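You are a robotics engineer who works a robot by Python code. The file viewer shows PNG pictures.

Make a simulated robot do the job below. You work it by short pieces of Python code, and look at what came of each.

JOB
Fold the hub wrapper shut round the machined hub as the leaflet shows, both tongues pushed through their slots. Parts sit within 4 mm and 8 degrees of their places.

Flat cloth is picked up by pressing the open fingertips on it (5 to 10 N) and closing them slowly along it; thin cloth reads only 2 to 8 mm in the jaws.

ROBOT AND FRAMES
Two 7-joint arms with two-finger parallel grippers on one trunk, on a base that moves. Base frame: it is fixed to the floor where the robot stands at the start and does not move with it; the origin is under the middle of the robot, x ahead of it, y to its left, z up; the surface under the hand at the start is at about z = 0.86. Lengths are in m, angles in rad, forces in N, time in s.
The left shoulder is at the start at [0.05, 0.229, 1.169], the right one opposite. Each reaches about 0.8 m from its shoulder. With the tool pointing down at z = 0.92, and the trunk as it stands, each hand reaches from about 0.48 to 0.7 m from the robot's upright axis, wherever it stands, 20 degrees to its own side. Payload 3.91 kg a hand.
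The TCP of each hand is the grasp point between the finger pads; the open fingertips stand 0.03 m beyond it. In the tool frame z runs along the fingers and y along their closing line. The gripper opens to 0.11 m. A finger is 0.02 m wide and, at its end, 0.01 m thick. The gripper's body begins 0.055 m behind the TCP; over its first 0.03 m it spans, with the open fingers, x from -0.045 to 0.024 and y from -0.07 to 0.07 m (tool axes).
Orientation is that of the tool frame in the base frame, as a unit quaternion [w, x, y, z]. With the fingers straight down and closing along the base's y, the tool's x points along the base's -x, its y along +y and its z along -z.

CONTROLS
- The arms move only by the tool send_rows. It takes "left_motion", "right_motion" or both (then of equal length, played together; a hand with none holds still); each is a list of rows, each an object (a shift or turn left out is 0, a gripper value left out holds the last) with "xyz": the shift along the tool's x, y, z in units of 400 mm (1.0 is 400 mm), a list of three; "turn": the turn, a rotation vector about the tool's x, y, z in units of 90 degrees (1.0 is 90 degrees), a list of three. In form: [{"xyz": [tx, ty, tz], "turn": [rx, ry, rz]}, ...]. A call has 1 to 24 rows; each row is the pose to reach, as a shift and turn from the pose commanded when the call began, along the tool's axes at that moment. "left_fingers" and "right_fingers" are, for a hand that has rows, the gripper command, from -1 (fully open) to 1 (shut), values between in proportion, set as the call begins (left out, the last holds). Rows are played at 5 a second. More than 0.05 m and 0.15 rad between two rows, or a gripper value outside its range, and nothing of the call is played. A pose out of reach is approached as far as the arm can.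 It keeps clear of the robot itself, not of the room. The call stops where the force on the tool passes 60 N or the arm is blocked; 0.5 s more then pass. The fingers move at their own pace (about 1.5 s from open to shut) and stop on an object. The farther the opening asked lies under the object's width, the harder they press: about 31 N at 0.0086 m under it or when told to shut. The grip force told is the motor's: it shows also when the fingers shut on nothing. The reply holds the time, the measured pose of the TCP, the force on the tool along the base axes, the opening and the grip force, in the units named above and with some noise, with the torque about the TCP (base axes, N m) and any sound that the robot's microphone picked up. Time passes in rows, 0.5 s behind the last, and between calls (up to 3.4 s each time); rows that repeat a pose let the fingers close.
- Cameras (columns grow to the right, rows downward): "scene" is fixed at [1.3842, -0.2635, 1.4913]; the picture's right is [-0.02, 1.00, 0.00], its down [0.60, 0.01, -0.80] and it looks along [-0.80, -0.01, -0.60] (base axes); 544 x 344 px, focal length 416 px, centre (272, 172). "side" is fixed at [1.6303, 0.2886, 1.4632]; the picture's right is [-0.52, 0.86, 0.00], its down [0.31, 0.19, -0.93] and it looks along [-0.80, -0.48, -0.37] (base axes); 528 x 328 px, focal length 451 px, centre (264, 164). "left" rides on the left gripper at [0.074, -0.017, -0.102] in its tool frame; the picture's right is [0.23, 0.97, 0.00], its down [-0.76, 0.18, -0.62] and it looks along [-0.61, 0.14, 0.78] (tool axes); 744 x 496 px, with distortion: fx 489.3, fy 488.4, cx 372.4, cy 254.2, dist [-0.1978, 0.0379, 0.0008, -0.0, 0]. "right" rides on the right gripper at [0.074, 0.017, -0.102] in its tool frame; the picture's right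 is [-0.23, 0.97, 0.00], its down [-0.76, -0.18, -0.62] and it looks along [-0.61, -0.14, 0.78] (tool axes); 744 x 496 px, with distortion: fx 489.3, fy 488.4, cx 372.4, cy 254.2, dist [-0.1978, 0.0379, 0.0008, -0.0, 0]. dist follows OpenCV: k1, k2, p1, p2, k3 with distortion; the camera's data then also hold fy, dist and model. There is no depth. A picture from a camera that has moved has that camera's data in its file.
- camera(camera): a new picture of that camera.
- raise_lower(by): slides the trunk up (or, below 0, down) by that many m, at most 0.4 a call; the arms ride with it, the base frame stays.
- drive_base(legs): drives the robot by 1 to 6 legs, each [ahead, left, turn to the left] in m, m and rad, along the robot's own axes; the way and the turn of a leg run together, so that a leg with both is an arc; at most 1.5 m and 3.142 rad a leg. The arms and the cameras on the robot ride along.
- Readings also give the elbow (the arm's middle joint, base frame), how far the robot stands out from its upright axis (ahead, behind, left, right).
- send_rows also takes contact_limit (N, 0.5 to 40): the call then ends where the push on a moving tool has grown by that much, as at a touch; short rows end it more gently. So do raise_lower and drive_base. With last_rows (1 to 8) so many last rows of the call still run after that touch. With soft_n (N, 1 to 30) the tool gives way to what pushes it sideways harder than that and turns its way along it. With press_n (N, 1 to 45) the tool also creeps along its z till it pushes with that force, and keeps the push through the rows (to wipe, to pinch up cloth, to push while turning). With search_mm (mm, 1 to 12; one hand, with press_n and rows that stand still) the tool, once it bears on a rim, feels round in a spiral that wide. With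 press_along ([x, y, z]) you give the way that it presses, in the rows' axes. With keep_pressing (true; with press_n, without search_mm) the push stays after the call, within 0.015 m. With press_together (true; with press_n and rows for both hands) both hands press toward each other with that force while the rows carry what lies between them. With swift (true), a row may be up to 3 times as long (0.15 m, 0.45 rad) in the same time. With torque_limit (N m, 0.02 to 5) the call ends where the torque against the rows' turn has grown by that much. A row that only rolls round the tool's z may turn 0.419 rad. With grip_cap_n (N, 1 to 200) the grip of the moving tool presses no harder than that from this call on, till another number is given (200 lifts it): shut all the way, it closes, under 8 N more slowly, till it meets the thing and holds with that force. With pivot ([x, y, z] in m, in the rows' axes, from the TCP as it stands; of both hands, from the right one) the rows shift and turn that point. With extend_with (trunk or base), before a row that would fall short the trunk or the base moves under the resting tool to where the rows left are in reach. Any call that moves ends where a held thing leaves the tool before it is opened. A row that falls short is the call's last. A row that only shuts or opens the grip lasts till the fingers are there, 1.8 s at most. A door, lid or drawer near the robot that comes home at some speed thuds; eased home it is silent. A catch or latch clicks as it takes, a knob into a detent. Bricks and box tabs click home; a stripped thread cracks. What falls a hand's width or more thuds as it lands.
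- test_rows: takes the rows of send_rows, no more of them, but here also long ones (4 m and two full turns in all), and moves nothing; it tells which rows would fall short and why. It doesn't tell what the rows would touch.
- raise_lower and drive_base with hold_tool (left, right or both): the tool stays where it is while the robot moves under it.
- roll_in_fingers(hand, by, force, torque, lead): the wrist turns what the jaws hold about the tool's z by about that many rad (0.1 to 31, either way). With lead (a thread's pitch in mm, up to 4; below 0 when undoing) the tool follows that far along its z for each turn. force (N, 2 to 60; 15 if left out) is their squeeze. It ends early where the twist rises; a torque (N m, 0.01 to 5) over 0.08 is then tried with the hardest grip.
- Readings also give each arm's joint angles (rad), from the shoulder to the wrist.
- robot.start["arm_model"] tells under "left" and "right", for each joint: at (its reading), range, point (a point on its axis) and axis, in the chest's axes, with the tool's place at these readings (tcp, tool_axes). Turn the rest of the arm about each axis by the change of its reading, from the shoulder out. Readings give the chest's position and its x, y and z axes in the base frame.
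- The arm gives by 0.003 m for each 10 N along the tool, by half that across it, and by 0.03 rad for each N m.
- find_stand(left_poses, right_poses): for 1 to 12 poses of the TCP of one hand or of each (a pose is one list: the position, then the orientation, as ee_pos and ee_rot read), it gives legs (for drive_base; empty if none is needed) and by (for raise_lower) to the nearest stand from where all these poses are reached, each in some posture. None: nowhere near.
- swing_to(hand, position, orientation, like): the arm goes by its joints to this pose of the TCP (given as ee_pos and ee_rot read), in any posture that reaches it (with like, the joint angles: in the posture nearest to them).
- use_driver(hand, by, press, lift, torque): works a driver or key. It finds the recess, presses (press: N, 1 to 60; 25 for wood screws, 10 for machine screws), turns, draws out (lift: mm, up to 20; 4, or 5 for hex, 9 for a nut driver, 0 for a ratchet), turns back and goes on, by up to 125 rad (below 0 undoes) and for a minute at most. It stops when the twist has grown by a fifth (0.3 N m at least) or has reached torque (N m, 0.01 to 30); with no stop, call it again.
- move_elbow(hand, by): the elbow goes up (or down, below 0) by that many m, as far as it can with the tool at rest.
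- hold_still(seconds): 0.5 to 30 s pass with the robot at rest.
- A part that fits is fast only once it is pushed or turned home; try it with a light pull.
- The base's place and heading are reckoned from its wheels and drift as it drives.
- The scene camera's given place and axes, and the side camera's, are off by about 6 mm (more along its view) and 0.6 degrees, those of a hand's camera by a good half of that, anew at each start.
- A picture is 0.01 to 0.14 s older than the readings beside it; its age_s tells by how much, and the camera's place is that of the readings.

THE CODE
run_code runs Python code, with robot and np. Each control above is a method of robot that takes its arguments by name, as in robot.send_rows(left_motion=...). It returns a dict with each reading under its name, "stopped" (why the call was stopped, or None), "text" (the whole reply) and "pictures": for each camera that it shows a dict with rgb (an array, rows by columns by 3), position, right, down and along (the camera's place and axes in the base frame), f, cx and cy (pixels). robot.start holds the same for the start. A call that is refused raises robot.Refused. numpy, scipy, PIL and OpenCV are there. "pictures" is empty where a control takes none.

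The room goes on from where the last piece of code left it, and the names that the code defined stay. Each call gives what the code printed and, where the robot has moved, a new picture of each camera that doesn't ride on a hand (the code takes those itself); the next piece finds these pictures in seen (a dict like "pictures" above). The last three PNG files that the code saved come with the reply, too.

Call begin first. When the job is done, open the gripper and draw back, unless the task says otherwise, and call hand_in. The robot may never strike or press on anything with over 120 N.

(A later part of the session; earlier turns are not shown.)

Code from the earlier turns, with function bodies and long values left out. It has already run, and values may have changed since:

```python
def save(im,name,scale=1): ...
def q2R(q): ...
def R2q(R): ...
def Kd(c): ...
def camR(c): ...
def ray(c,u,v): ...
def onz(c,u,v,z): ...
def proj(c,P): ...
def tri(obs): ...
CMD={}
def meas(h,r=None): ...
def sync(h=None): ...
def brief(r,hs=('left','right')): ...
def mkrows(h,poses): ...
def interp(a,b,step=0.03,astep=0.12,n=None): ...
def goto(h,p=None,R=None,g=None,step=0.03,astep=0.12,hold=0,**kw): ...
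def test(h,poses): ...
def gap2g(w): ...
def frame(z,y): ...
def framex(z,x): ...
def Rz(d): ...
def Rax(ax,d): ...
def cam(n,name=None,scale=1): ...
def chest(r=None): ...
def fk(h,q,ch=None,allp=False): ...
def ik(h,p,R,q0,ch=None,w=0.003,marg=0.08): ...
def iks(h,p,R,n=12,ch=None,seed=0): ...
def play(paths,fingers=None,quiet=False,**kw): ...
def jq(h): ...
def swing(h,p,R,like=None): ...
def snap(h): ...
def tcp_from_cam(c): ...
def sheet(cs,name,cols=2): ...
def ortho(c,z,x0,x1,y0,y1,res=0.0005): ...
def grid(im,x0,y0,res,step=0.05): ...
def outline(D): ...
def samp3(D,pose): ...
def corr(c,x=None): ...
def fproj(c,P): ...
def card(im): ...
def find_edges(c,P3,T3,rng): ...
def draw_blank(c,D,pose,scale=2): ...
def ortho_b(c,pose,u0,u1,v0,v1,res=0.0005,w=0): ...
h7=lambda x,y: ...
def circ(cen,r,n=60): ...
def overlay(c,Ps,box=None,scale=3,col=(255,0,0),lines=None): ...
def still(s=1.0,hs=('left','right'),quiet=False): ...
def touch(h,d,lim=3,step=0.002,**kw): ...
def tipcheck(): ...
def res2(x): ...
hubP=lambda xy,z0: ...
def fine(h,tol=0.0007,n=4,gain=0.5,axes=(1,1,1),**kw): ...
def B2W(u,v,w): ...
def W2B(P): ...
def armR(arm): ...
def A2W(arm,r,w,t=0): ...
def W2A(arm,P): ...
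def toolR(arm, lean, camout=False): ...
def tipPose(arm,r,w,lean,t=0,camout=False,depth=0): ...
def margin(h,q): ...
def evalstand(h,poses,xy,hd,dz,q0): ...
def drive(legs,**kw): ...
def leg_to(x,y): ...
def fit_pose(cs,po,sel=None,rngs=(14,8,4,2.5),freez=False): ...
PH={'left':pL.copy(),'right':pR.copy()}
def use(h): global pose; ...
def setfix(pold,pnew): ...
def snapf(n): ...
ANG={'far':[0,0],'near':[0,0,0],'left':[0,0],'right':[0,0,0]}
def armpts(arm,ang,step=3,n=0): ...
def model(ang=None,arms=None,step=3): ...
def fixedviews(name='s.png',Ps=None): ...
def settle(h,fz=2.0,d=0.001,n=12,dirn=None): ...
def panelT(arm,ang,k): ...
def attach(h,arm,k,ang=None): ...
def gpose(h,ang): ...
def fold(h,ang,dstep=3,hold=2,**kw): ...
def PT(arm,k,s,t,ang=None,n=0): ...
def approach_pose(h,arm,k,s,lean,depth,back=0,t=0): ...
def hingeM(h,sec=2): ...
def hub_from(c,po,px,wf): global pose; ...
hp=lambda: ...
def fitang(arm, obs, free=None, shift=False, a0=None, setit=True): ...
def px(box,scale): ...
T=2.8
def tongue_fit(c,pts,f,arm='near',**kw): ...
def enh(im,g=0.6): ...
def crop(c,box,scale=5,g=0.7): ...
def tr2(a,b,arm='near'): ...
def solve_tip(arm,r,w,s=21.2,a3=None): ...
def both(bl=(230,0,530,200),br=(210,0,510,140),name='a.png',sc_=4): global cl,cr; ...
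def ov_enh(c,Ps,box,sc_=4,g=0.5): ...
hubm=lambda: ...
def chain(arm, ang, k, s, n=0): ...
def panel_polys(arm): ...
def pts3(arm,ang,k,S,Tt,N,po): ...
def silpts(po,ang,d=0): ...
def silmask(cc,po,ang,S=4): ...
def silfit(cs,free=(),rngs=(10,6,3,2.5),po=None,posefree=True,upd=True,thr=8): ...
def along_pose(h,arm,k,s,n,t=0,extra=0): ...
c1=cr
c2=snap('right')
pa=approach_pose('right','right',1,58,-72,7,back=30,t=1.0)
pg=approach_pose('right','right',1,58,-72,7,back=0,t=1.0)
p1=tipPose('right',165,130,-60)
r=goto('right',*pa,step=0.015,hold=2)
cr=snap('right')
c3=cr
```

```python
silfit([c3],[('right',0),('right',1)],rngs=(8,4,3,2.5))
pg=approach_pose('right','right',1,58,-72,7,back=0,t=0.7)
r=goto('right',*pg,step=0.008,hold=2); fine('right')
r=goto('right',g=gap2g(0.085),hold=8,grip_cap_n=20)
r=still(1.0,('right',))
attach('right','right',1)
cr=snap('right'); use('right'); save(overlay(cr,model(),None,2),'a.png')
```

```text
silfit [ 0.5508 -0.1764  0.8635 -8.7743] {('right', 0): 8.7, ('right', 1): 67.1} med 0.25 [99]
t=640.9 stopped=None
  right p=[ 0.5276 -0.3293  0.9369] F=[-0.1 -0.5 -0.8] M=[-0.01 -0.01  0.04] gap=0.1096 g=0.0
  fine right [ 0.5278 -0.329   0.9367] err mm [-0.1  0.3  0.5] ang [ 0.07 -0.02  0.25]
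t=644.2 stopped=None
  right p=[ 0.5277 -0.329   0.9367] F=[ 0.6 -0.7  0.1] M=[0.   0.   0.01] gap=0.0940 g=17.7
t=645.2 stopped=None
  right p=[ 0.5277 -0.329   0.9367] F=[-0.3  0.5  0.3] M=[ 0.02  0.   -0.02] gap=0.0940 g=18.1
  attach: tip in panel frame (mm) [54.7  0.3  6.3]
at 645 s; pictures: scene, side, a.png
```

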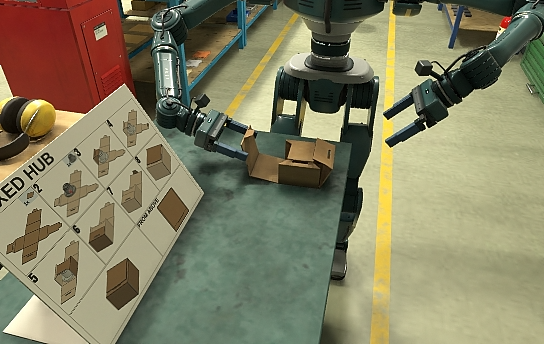

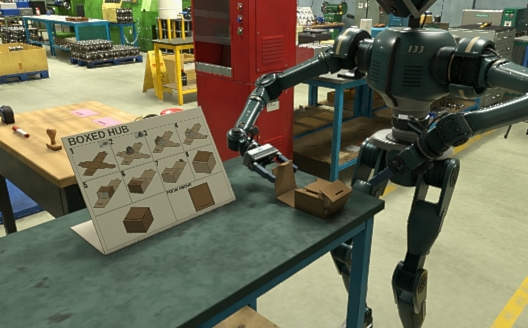

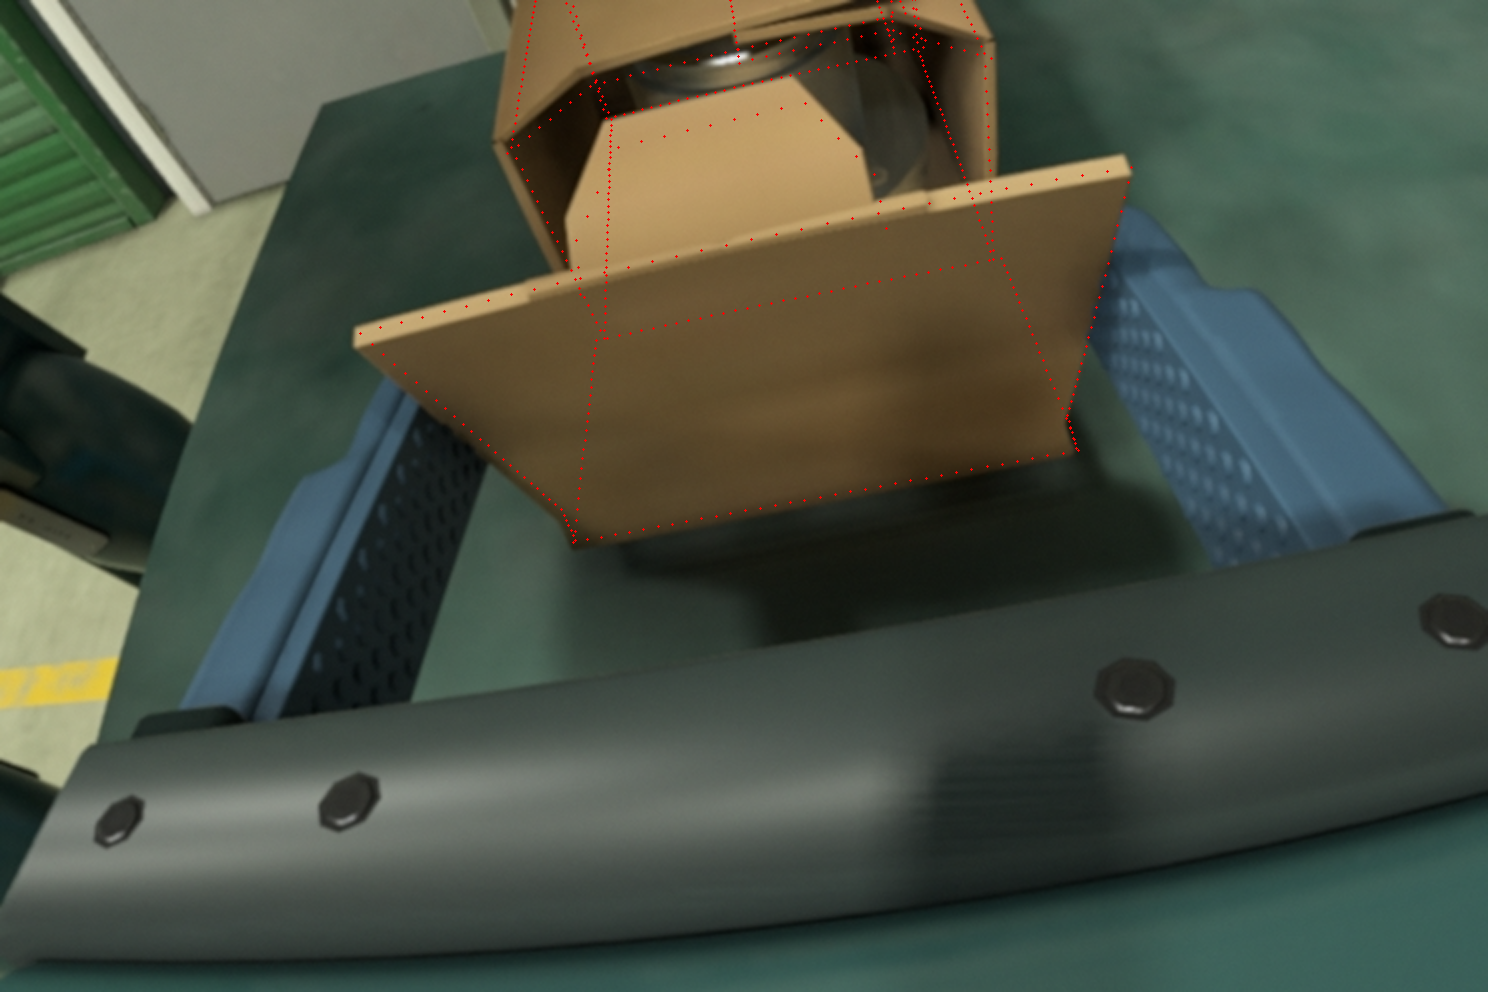

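```python
r=fold('right',[5,90,89],dstep=3,hold=2)
r=fold('right',[4,112,89],dstep=3,hold=3)
cr=snap('right'); use('right'); save(overlay(cr,model(),None,2),'a.png'); fixedviews('s.png')
```

```text
t=647.6 stopped=None
  right p=[ 0.5309 -0.3076  0.9412] F=[-0.7  0.5  0.3] M=[-0.04 -0.22  0.04] gap=0.0940 g=18.1
t=649.9 stopped=None
  right p=[ 0.5354 -0.2828  0.9379] F=[-0.6 -0.4  2.4] M=[-0.03 -0.24  0.1 ] gap=0.0940 g=17.9
at 650 s; pictures: scene, side, a.png, s.png
```

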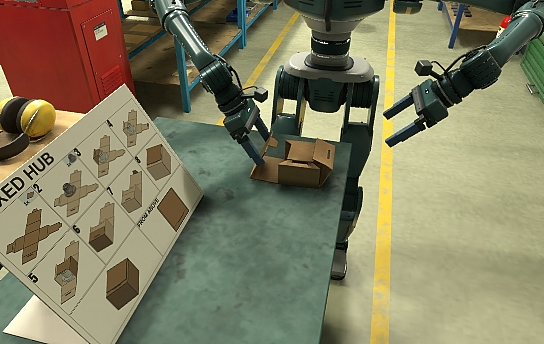

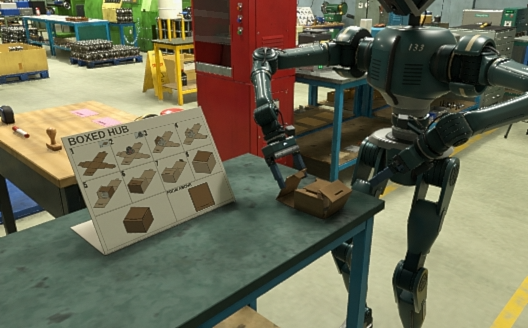

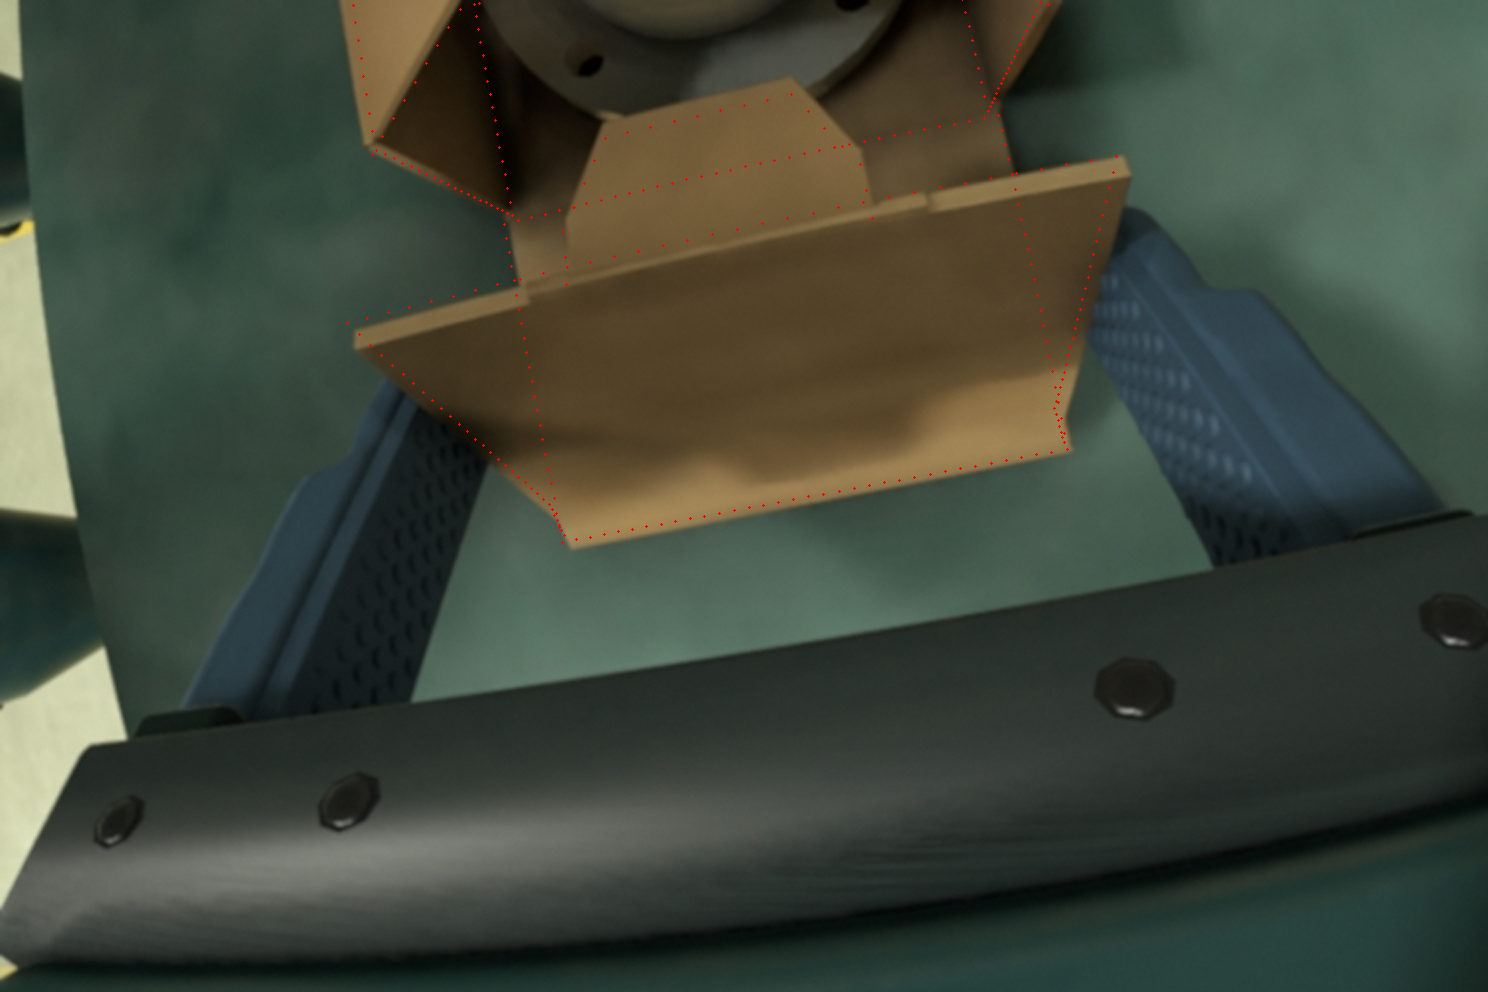

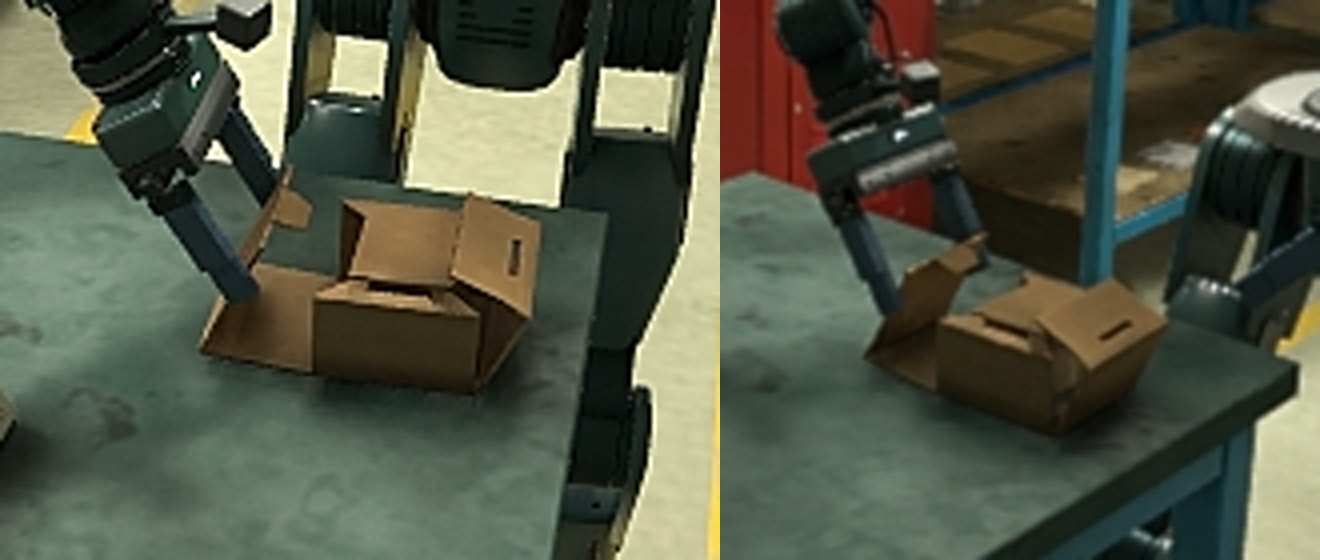

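```python
r=fold('right',[3,124,89],dstep=3,hold=2)
r=fold('right',[3,133,89],dstep=3,hold=3)
cr=snap('right'); use('right'); save(overlay(cr,model(),None,2),'a.png'); fixedviews('s.png')
```

```text
t=651.3 stopped=None
  right p=[ 0.5369 -0.2698  0.9328] F=[-2.1  0.9  2. ] M=[ 0.02 -0.43  0.03] gap=0.0940 g=18.3
t=652.6 stopped=None
  right p=[ 0.5382 -0.2593  0.9286] F=[-2.6 -0.3  2.2] M=[-0.05 -0.4   0.01] gap=0.0940 g=18.0
at 653 s; pictures: scene, side, a.png, s.png
```

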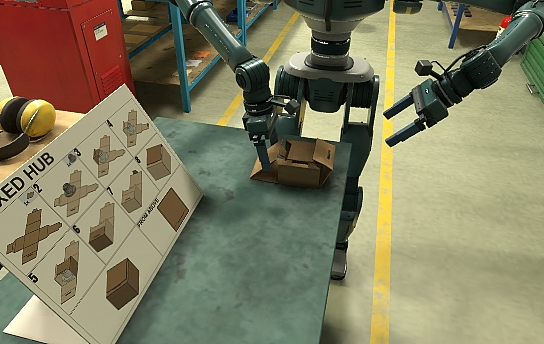

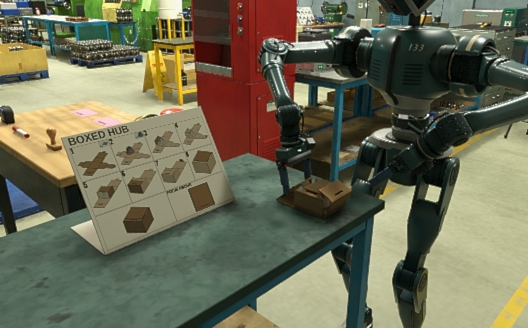

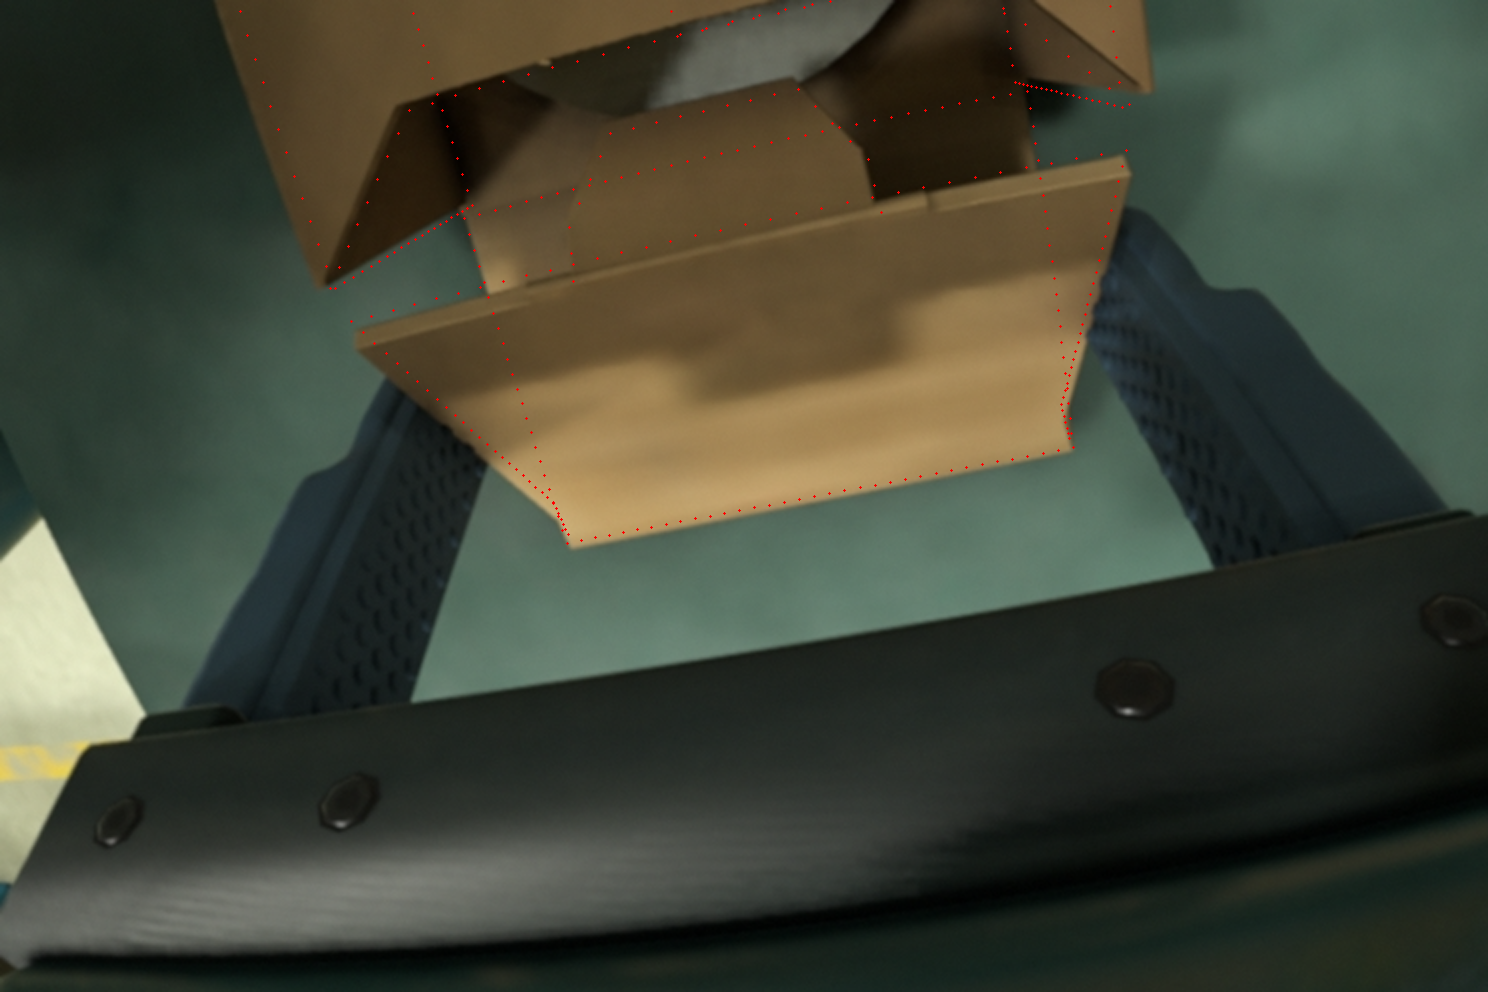

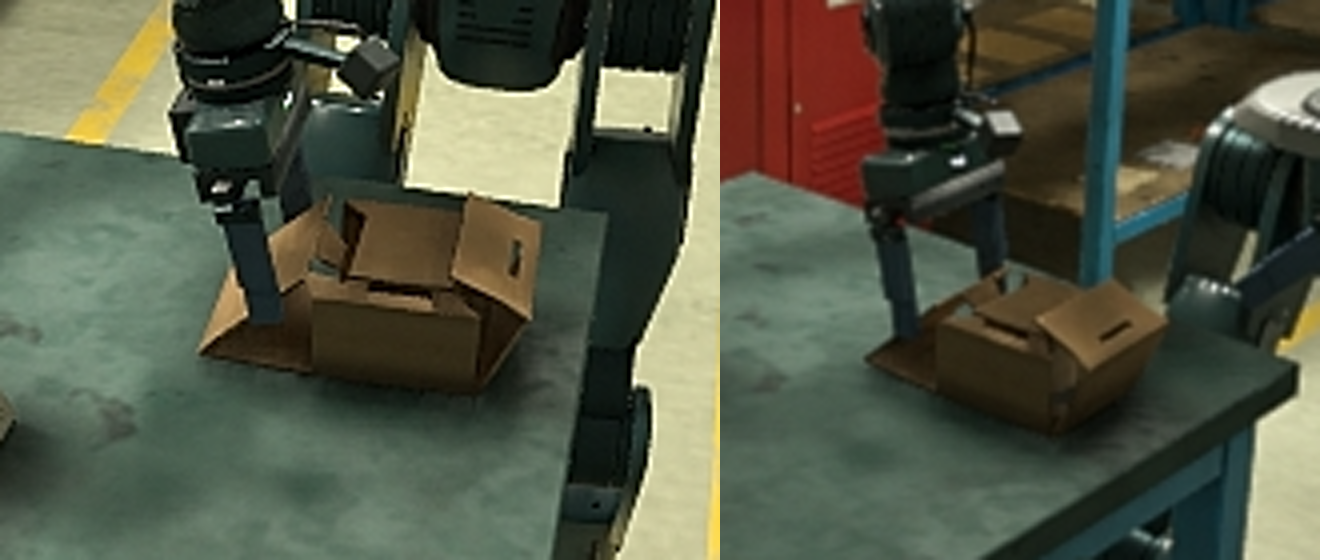

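```python
r=fold('right',[6,98,89],dstep=4,hold=3)
r=goto('right',g=-1,hold=6)
p,R=CMD['right']; r=goto('right',p-R[:,2]*0.035,step=0.012,hold=2)
c1=snap('right'); use('right'); save(overlay(c1,model(),None,2),'a.png')
```

```text
t=655.3 stopped=None
  right p=[ 0.5327 -0.2966  0.9423] F=[1.1 1.6 0.7] M=[ 0.1  -0.38  0.14] gap=0.0940 g=17.9
t=657.0 stopped=None
  right p=[ 0.5328 -0.2971  0.942 ] F=[ 0.1  0.2 -0.6] M=[ 0.    0.01 -0.01] gap=0.1100 g=0.0
t=658.1 stopped=None
  right p=[ 0.5284 -0.3206  0.9675] F=[-0.1  0.6  0.1] M=[0.   0.04 0.03] gap=0.1100 g=0.1
at 658 s; pictures: scene, side, a.png
```

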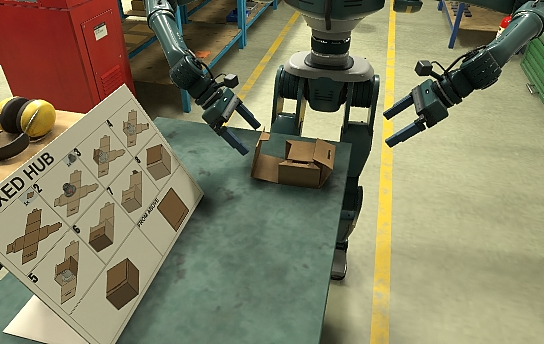

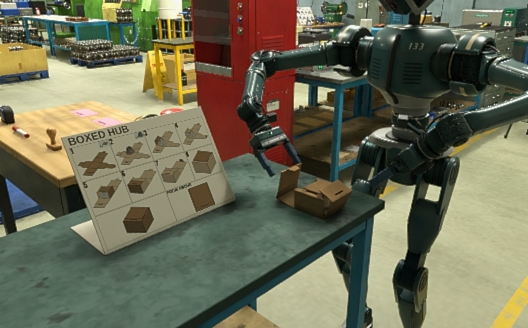

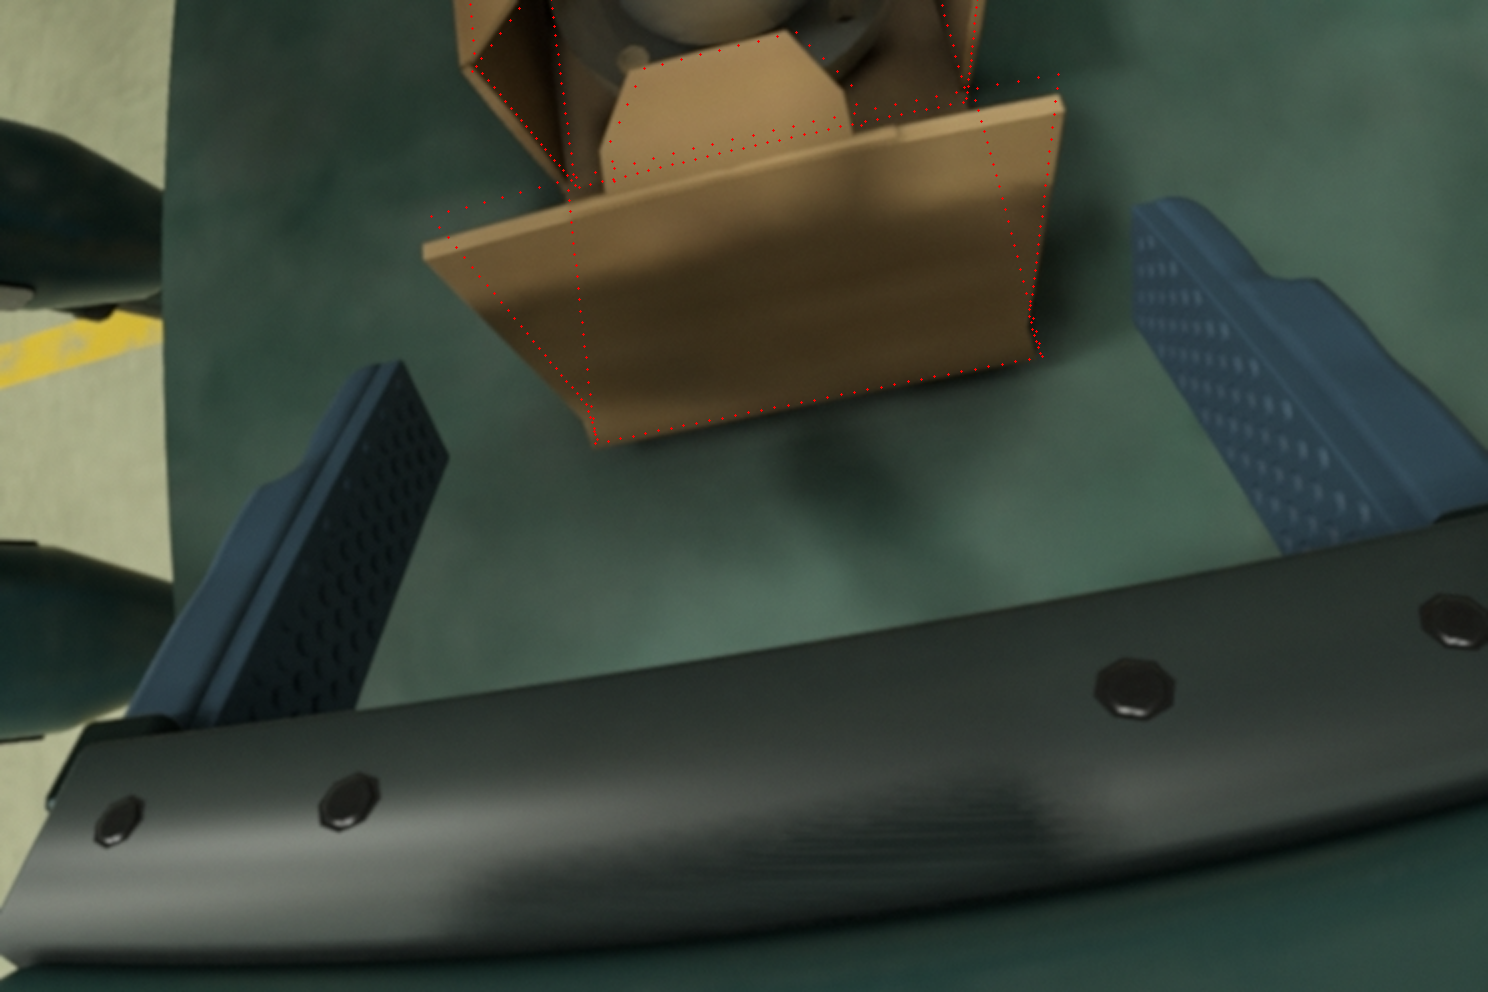

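```python
ANG['right']=[8,93,89]
silfit([c1],[('right',0),('right',1)],rngs=(8,4,3,2.5))
PH['left']=np.array([PH['right'][0]+0.001,PH['right'][1]-0.002,0.862,PH['right'][3]+0.3])
use('left')
p1=tipPose('left',130,95,-65); p2=tipPose('left',110,55,-82); p3=tipPose('left',53,52,-82)
test('left',[p1,p2,p3])
r=goto('left',*p1,g=1,step=0.025,hold=4,grip_cap_n=200)
cl=snap('left'); use('left'); save(overlay(cl,model(),None,2),'a.png')
```

```text
silfit [ 0.5494 -0.1756  0.8635 -8.5807] {('right', 0): 6.4, ('right', 1): 94.3} med 0.16 [124]
every row is in reach
t=659.8 stopped=None
  left p=[ 0.5726 -0.0212  0.9674] F=[ 1.  -0.3 -0.2] M=[ 0.03  0.03 -0.01] gap=0.0000 g=22.8
at 660 s; pictures: scene, side, a.png
```

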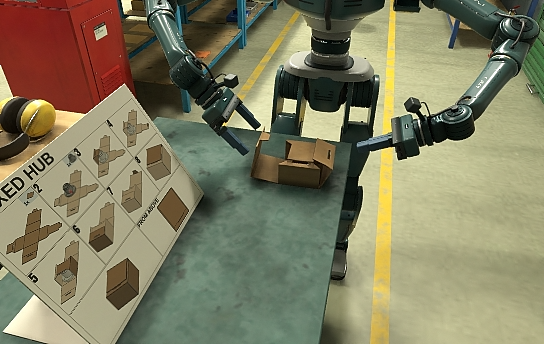

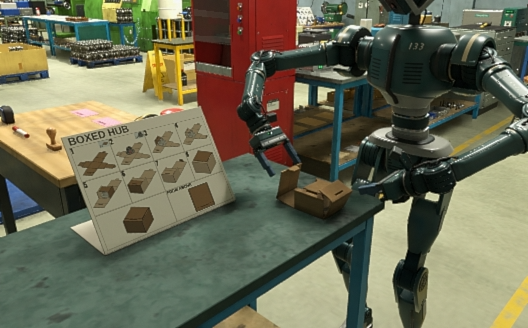

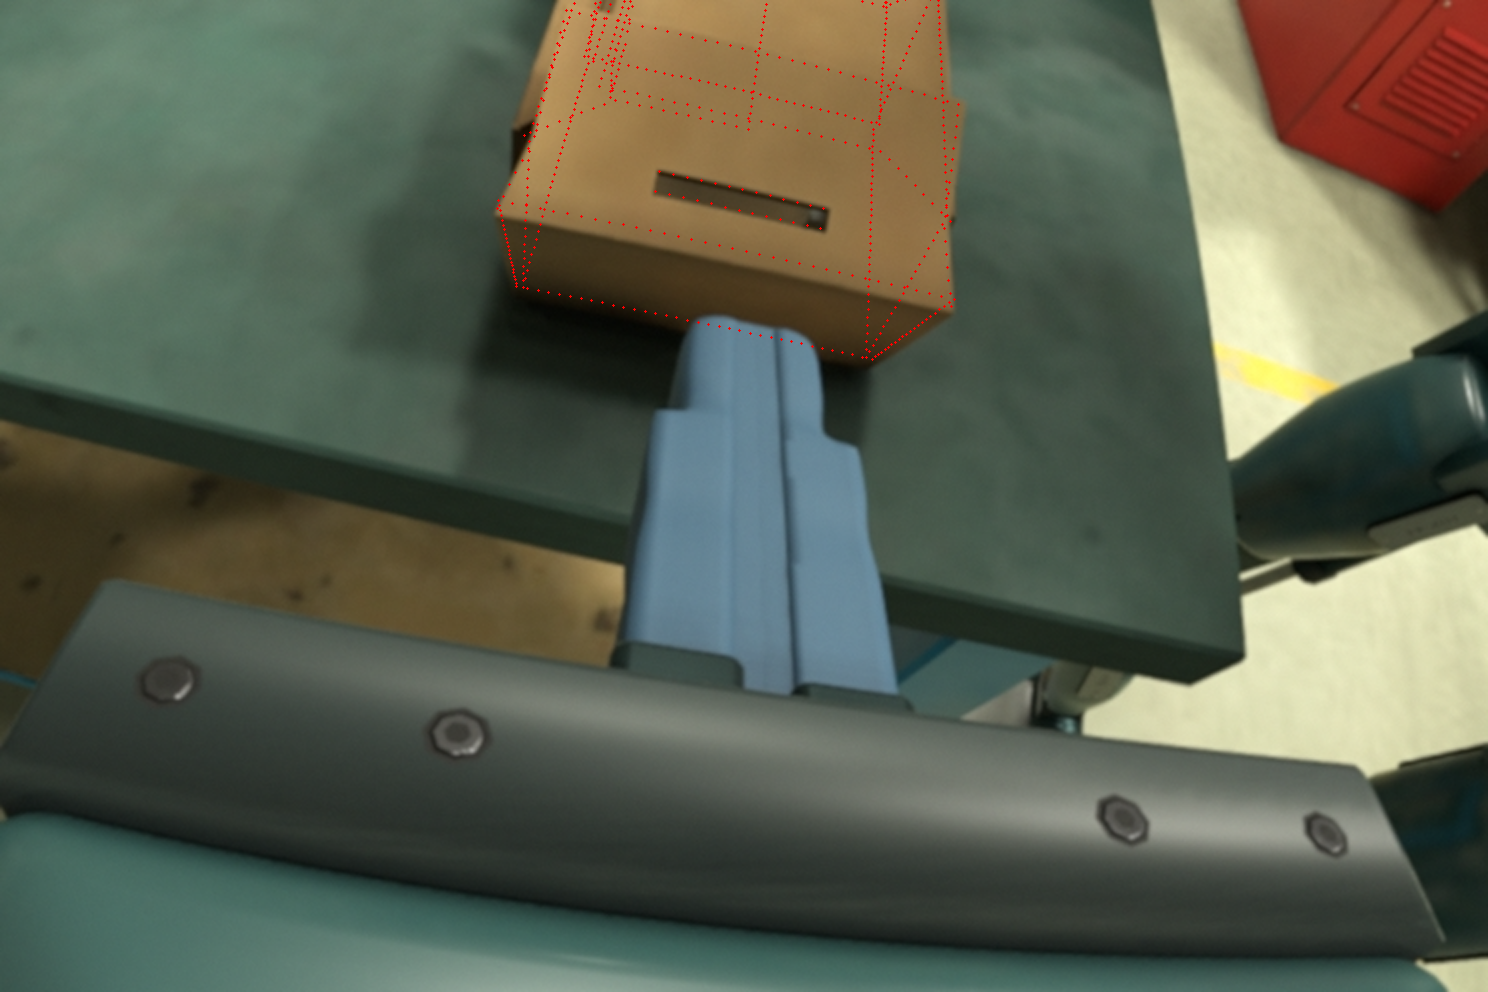

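```python
cA=cl
r=goto('left',*tipPose('left',95,52,-82),step=0.015,hold=2); fine('left')
cl=snap('left'); 
silfit([cl,cA],[('left',0),('left',1)],rngs=(6,3,2.5),upd=False)
silfit([cl],[('left',0),('left',1)],rngs=(6,3,2.5))
save(overlay(cl,model(),(150,0,600,300),3),'a.png'); fixedviews('s.png')
```

```text
t=661.5 stopped=None
  left p=[ 0.5674 -0.0529  0.916 ] F=[ 0.7  0.3 -0.6] M=[-0.03 -0.01 -0.01] gap=0.0000 g=22.6
  fine left [ 0.5685 -0.0533  0.9176] err mm [0.1 0.9 0.4] ang [-0.04  0.35  0.03]
silfit [ 0.551  -0.1766  0.862  -7.475 ] {('left', 0): 66.7, ('left', 1): 92.2} med 1.02 [89, 82]
silfit [ 0.5508 -0.1751  0.862  -7.7378] {('left', 0): 67.8, ('left', 1): 92.1} med 0.64 [97]
at 664 s; pictures: scene, side, a.png, s.png
```

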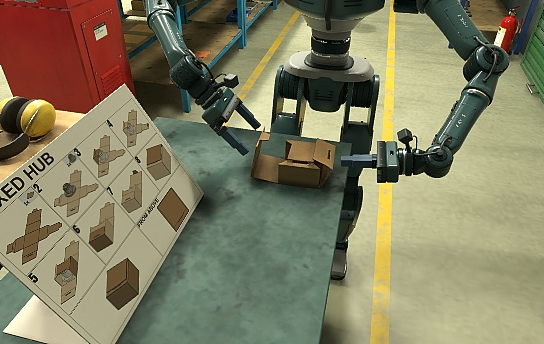

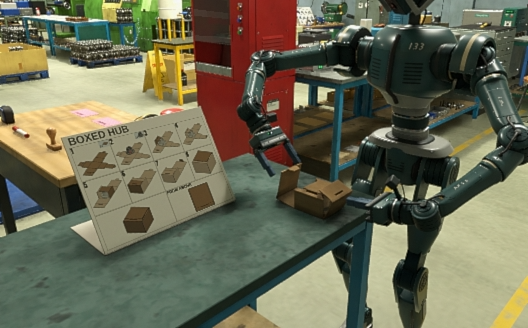

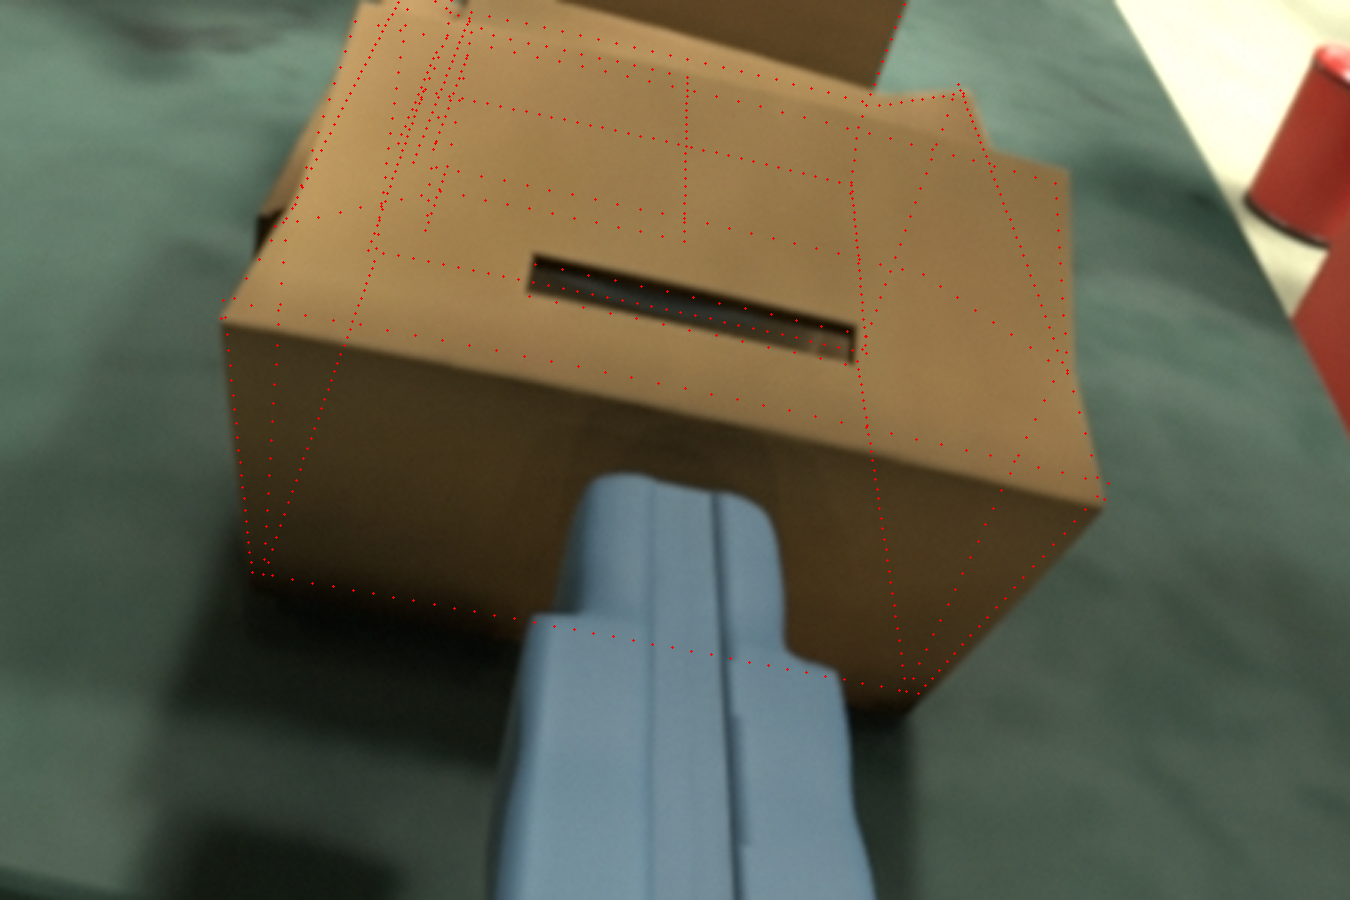

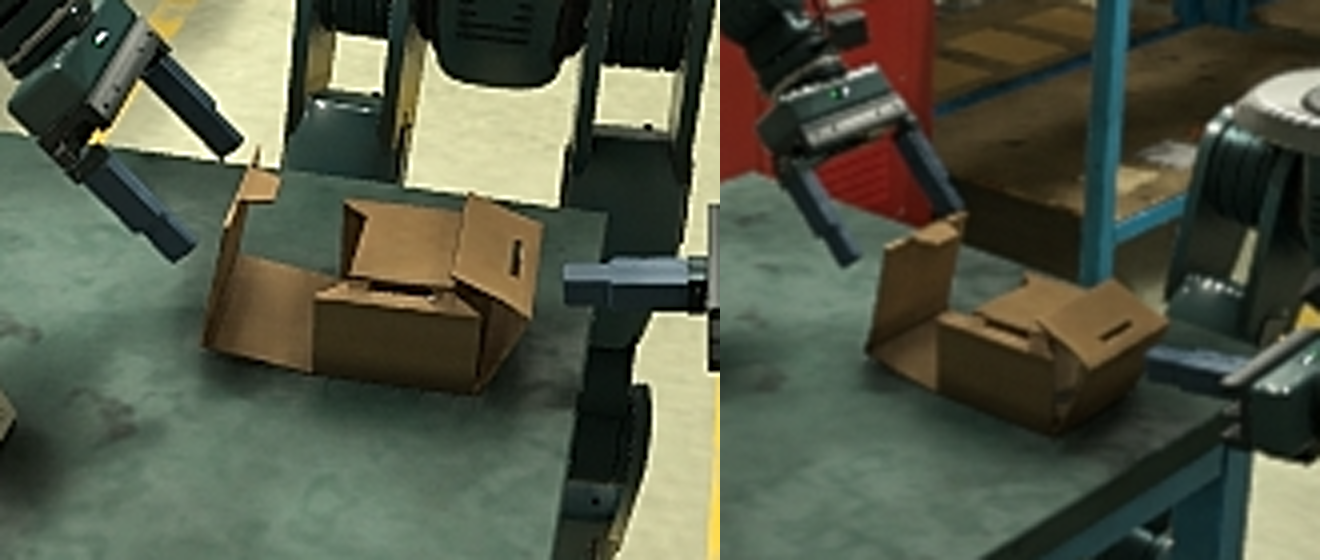

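```python
use('left')
r=goto('left',*tipPose('left',82,46,-82),step=0.008,hold=2)
F0=np.array(still(1.0,('left',))['left_force'])
for rr in (72,66,61,58.5):
    r=goto('left',*tipPose('left',rr,46,-82),step=0.003,hold=4,quiet=True)
    p,R=meas('left'); print(rr,np.round(W2A('left',p+R[:,2]*0.03),1),np.round(np.array(r['left_force'])-F0,2))
cl=snap('left'); ANG['left']=[86,91]
save(overlay(cl,model(),(150,0,600,300),3),'a.png'); fixedviews('s.png')
```

```text
t=664.6 stopped=None
  left p=[ 0.5645 -0.0653  0.9105] F=[0.3 0.3 0.1] M=[0.01 0.01 0.01] gap=0.0000 g=22.5
t=665.6 stopped=None
  left p=[ 0.5646 -0.0651  0.9108] F=[1.7 0.2 0.6] M=[0.   0.04 0.05] gap=0.0000 g=22.6
72 [71.1  0.1 45.5] [-1.3  0.7 -0.6]
66 [65.6 -0.  45.9] [-1.7  0.4  0.8]
61 [60.4  0.5 45.9] [-2.2  0.6 -0.4]
58.5 [59.5  1.1 45.5] [-1.   1.  -0.2]
at 671 s; pictures: scene, side, a.png, s.png
```

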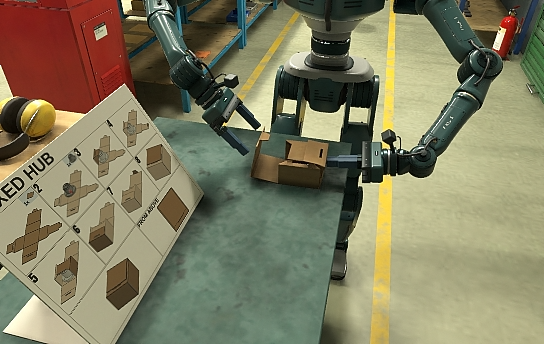

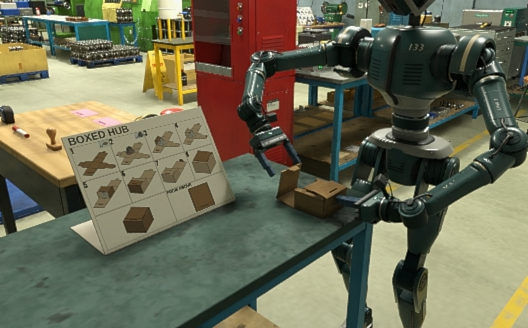

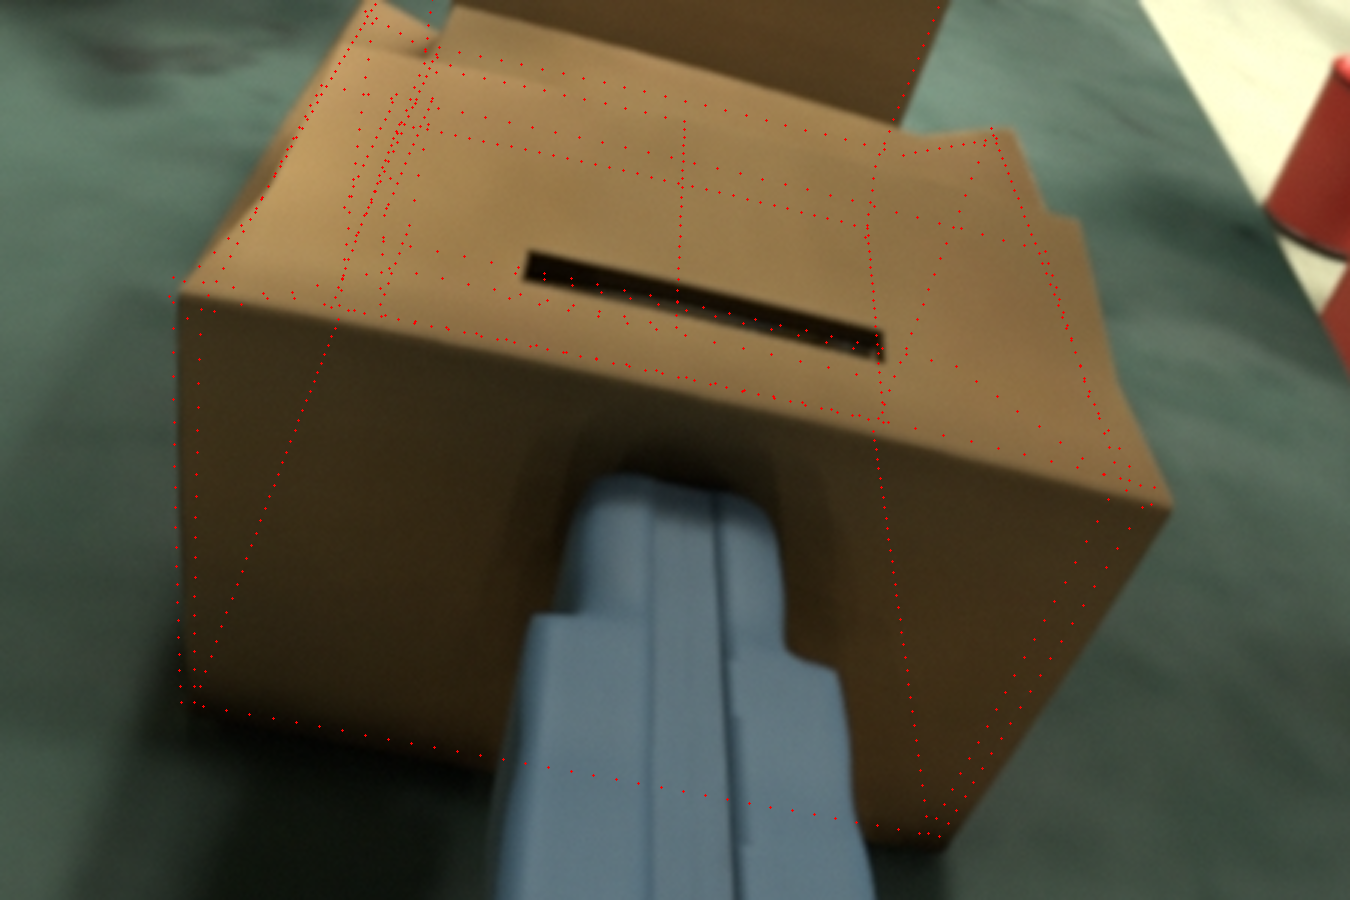

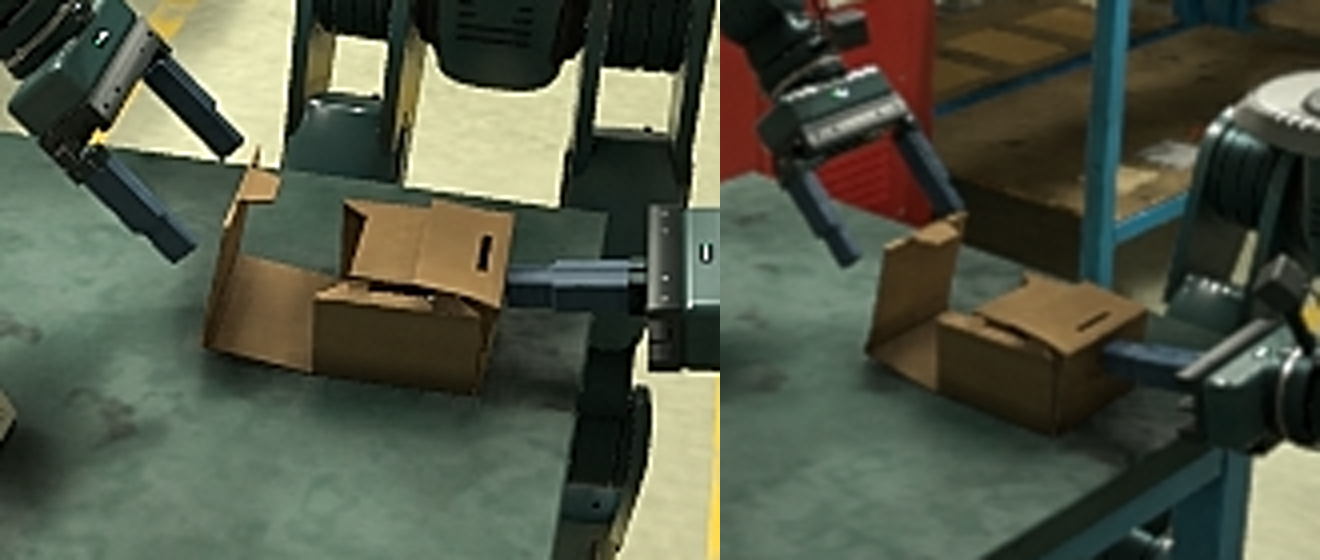

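```python
silfit([cl],[('left',0),('left',1)],rngs=(6,3,2.5),upd=False)
use('left')
for rr in (57,55.7):
    r=goto('left',*tipPose('left',rr,46,-82),step=0.003,hold=4,quiet=True)
    r=still(1.0,('left',),quiet=True)
    p,R=meas('left'); print(rr,np.round(W2A('left',p+R[:,2]*0.03),1),r['left_force'])
cl=snap('left'); ANG['left']=[89,89]
po,an=silfit([cl],[('left',0),('left',1)],rngs=(6,3,2.5),upd=False)
save(overlay(cl,armpts('left',ANG['left'],n=-T),(150,0,600,300),3),'a.png'); fixedviews('s.png')
```

```text
silfit [ 0.5499 -0.1753  0.862  -8.0997] {('left', 0): 83.6, ('left', 1): 87.3} med 0.37 [90]
57 [57.8  1.6 45.1] [-0.3, 0.8, -1.0]
55.7 [55.1  0.6 45.9] [-0.8, 1.9, 0.3]
silfit [ 0.5507 -0.1747  0.862  -8.1432] {('left', 0): 86.3, ('left', 1): 87.9} med 0.27 [102]
at 675 s; pictures: scene, side, a.png, s.png
```

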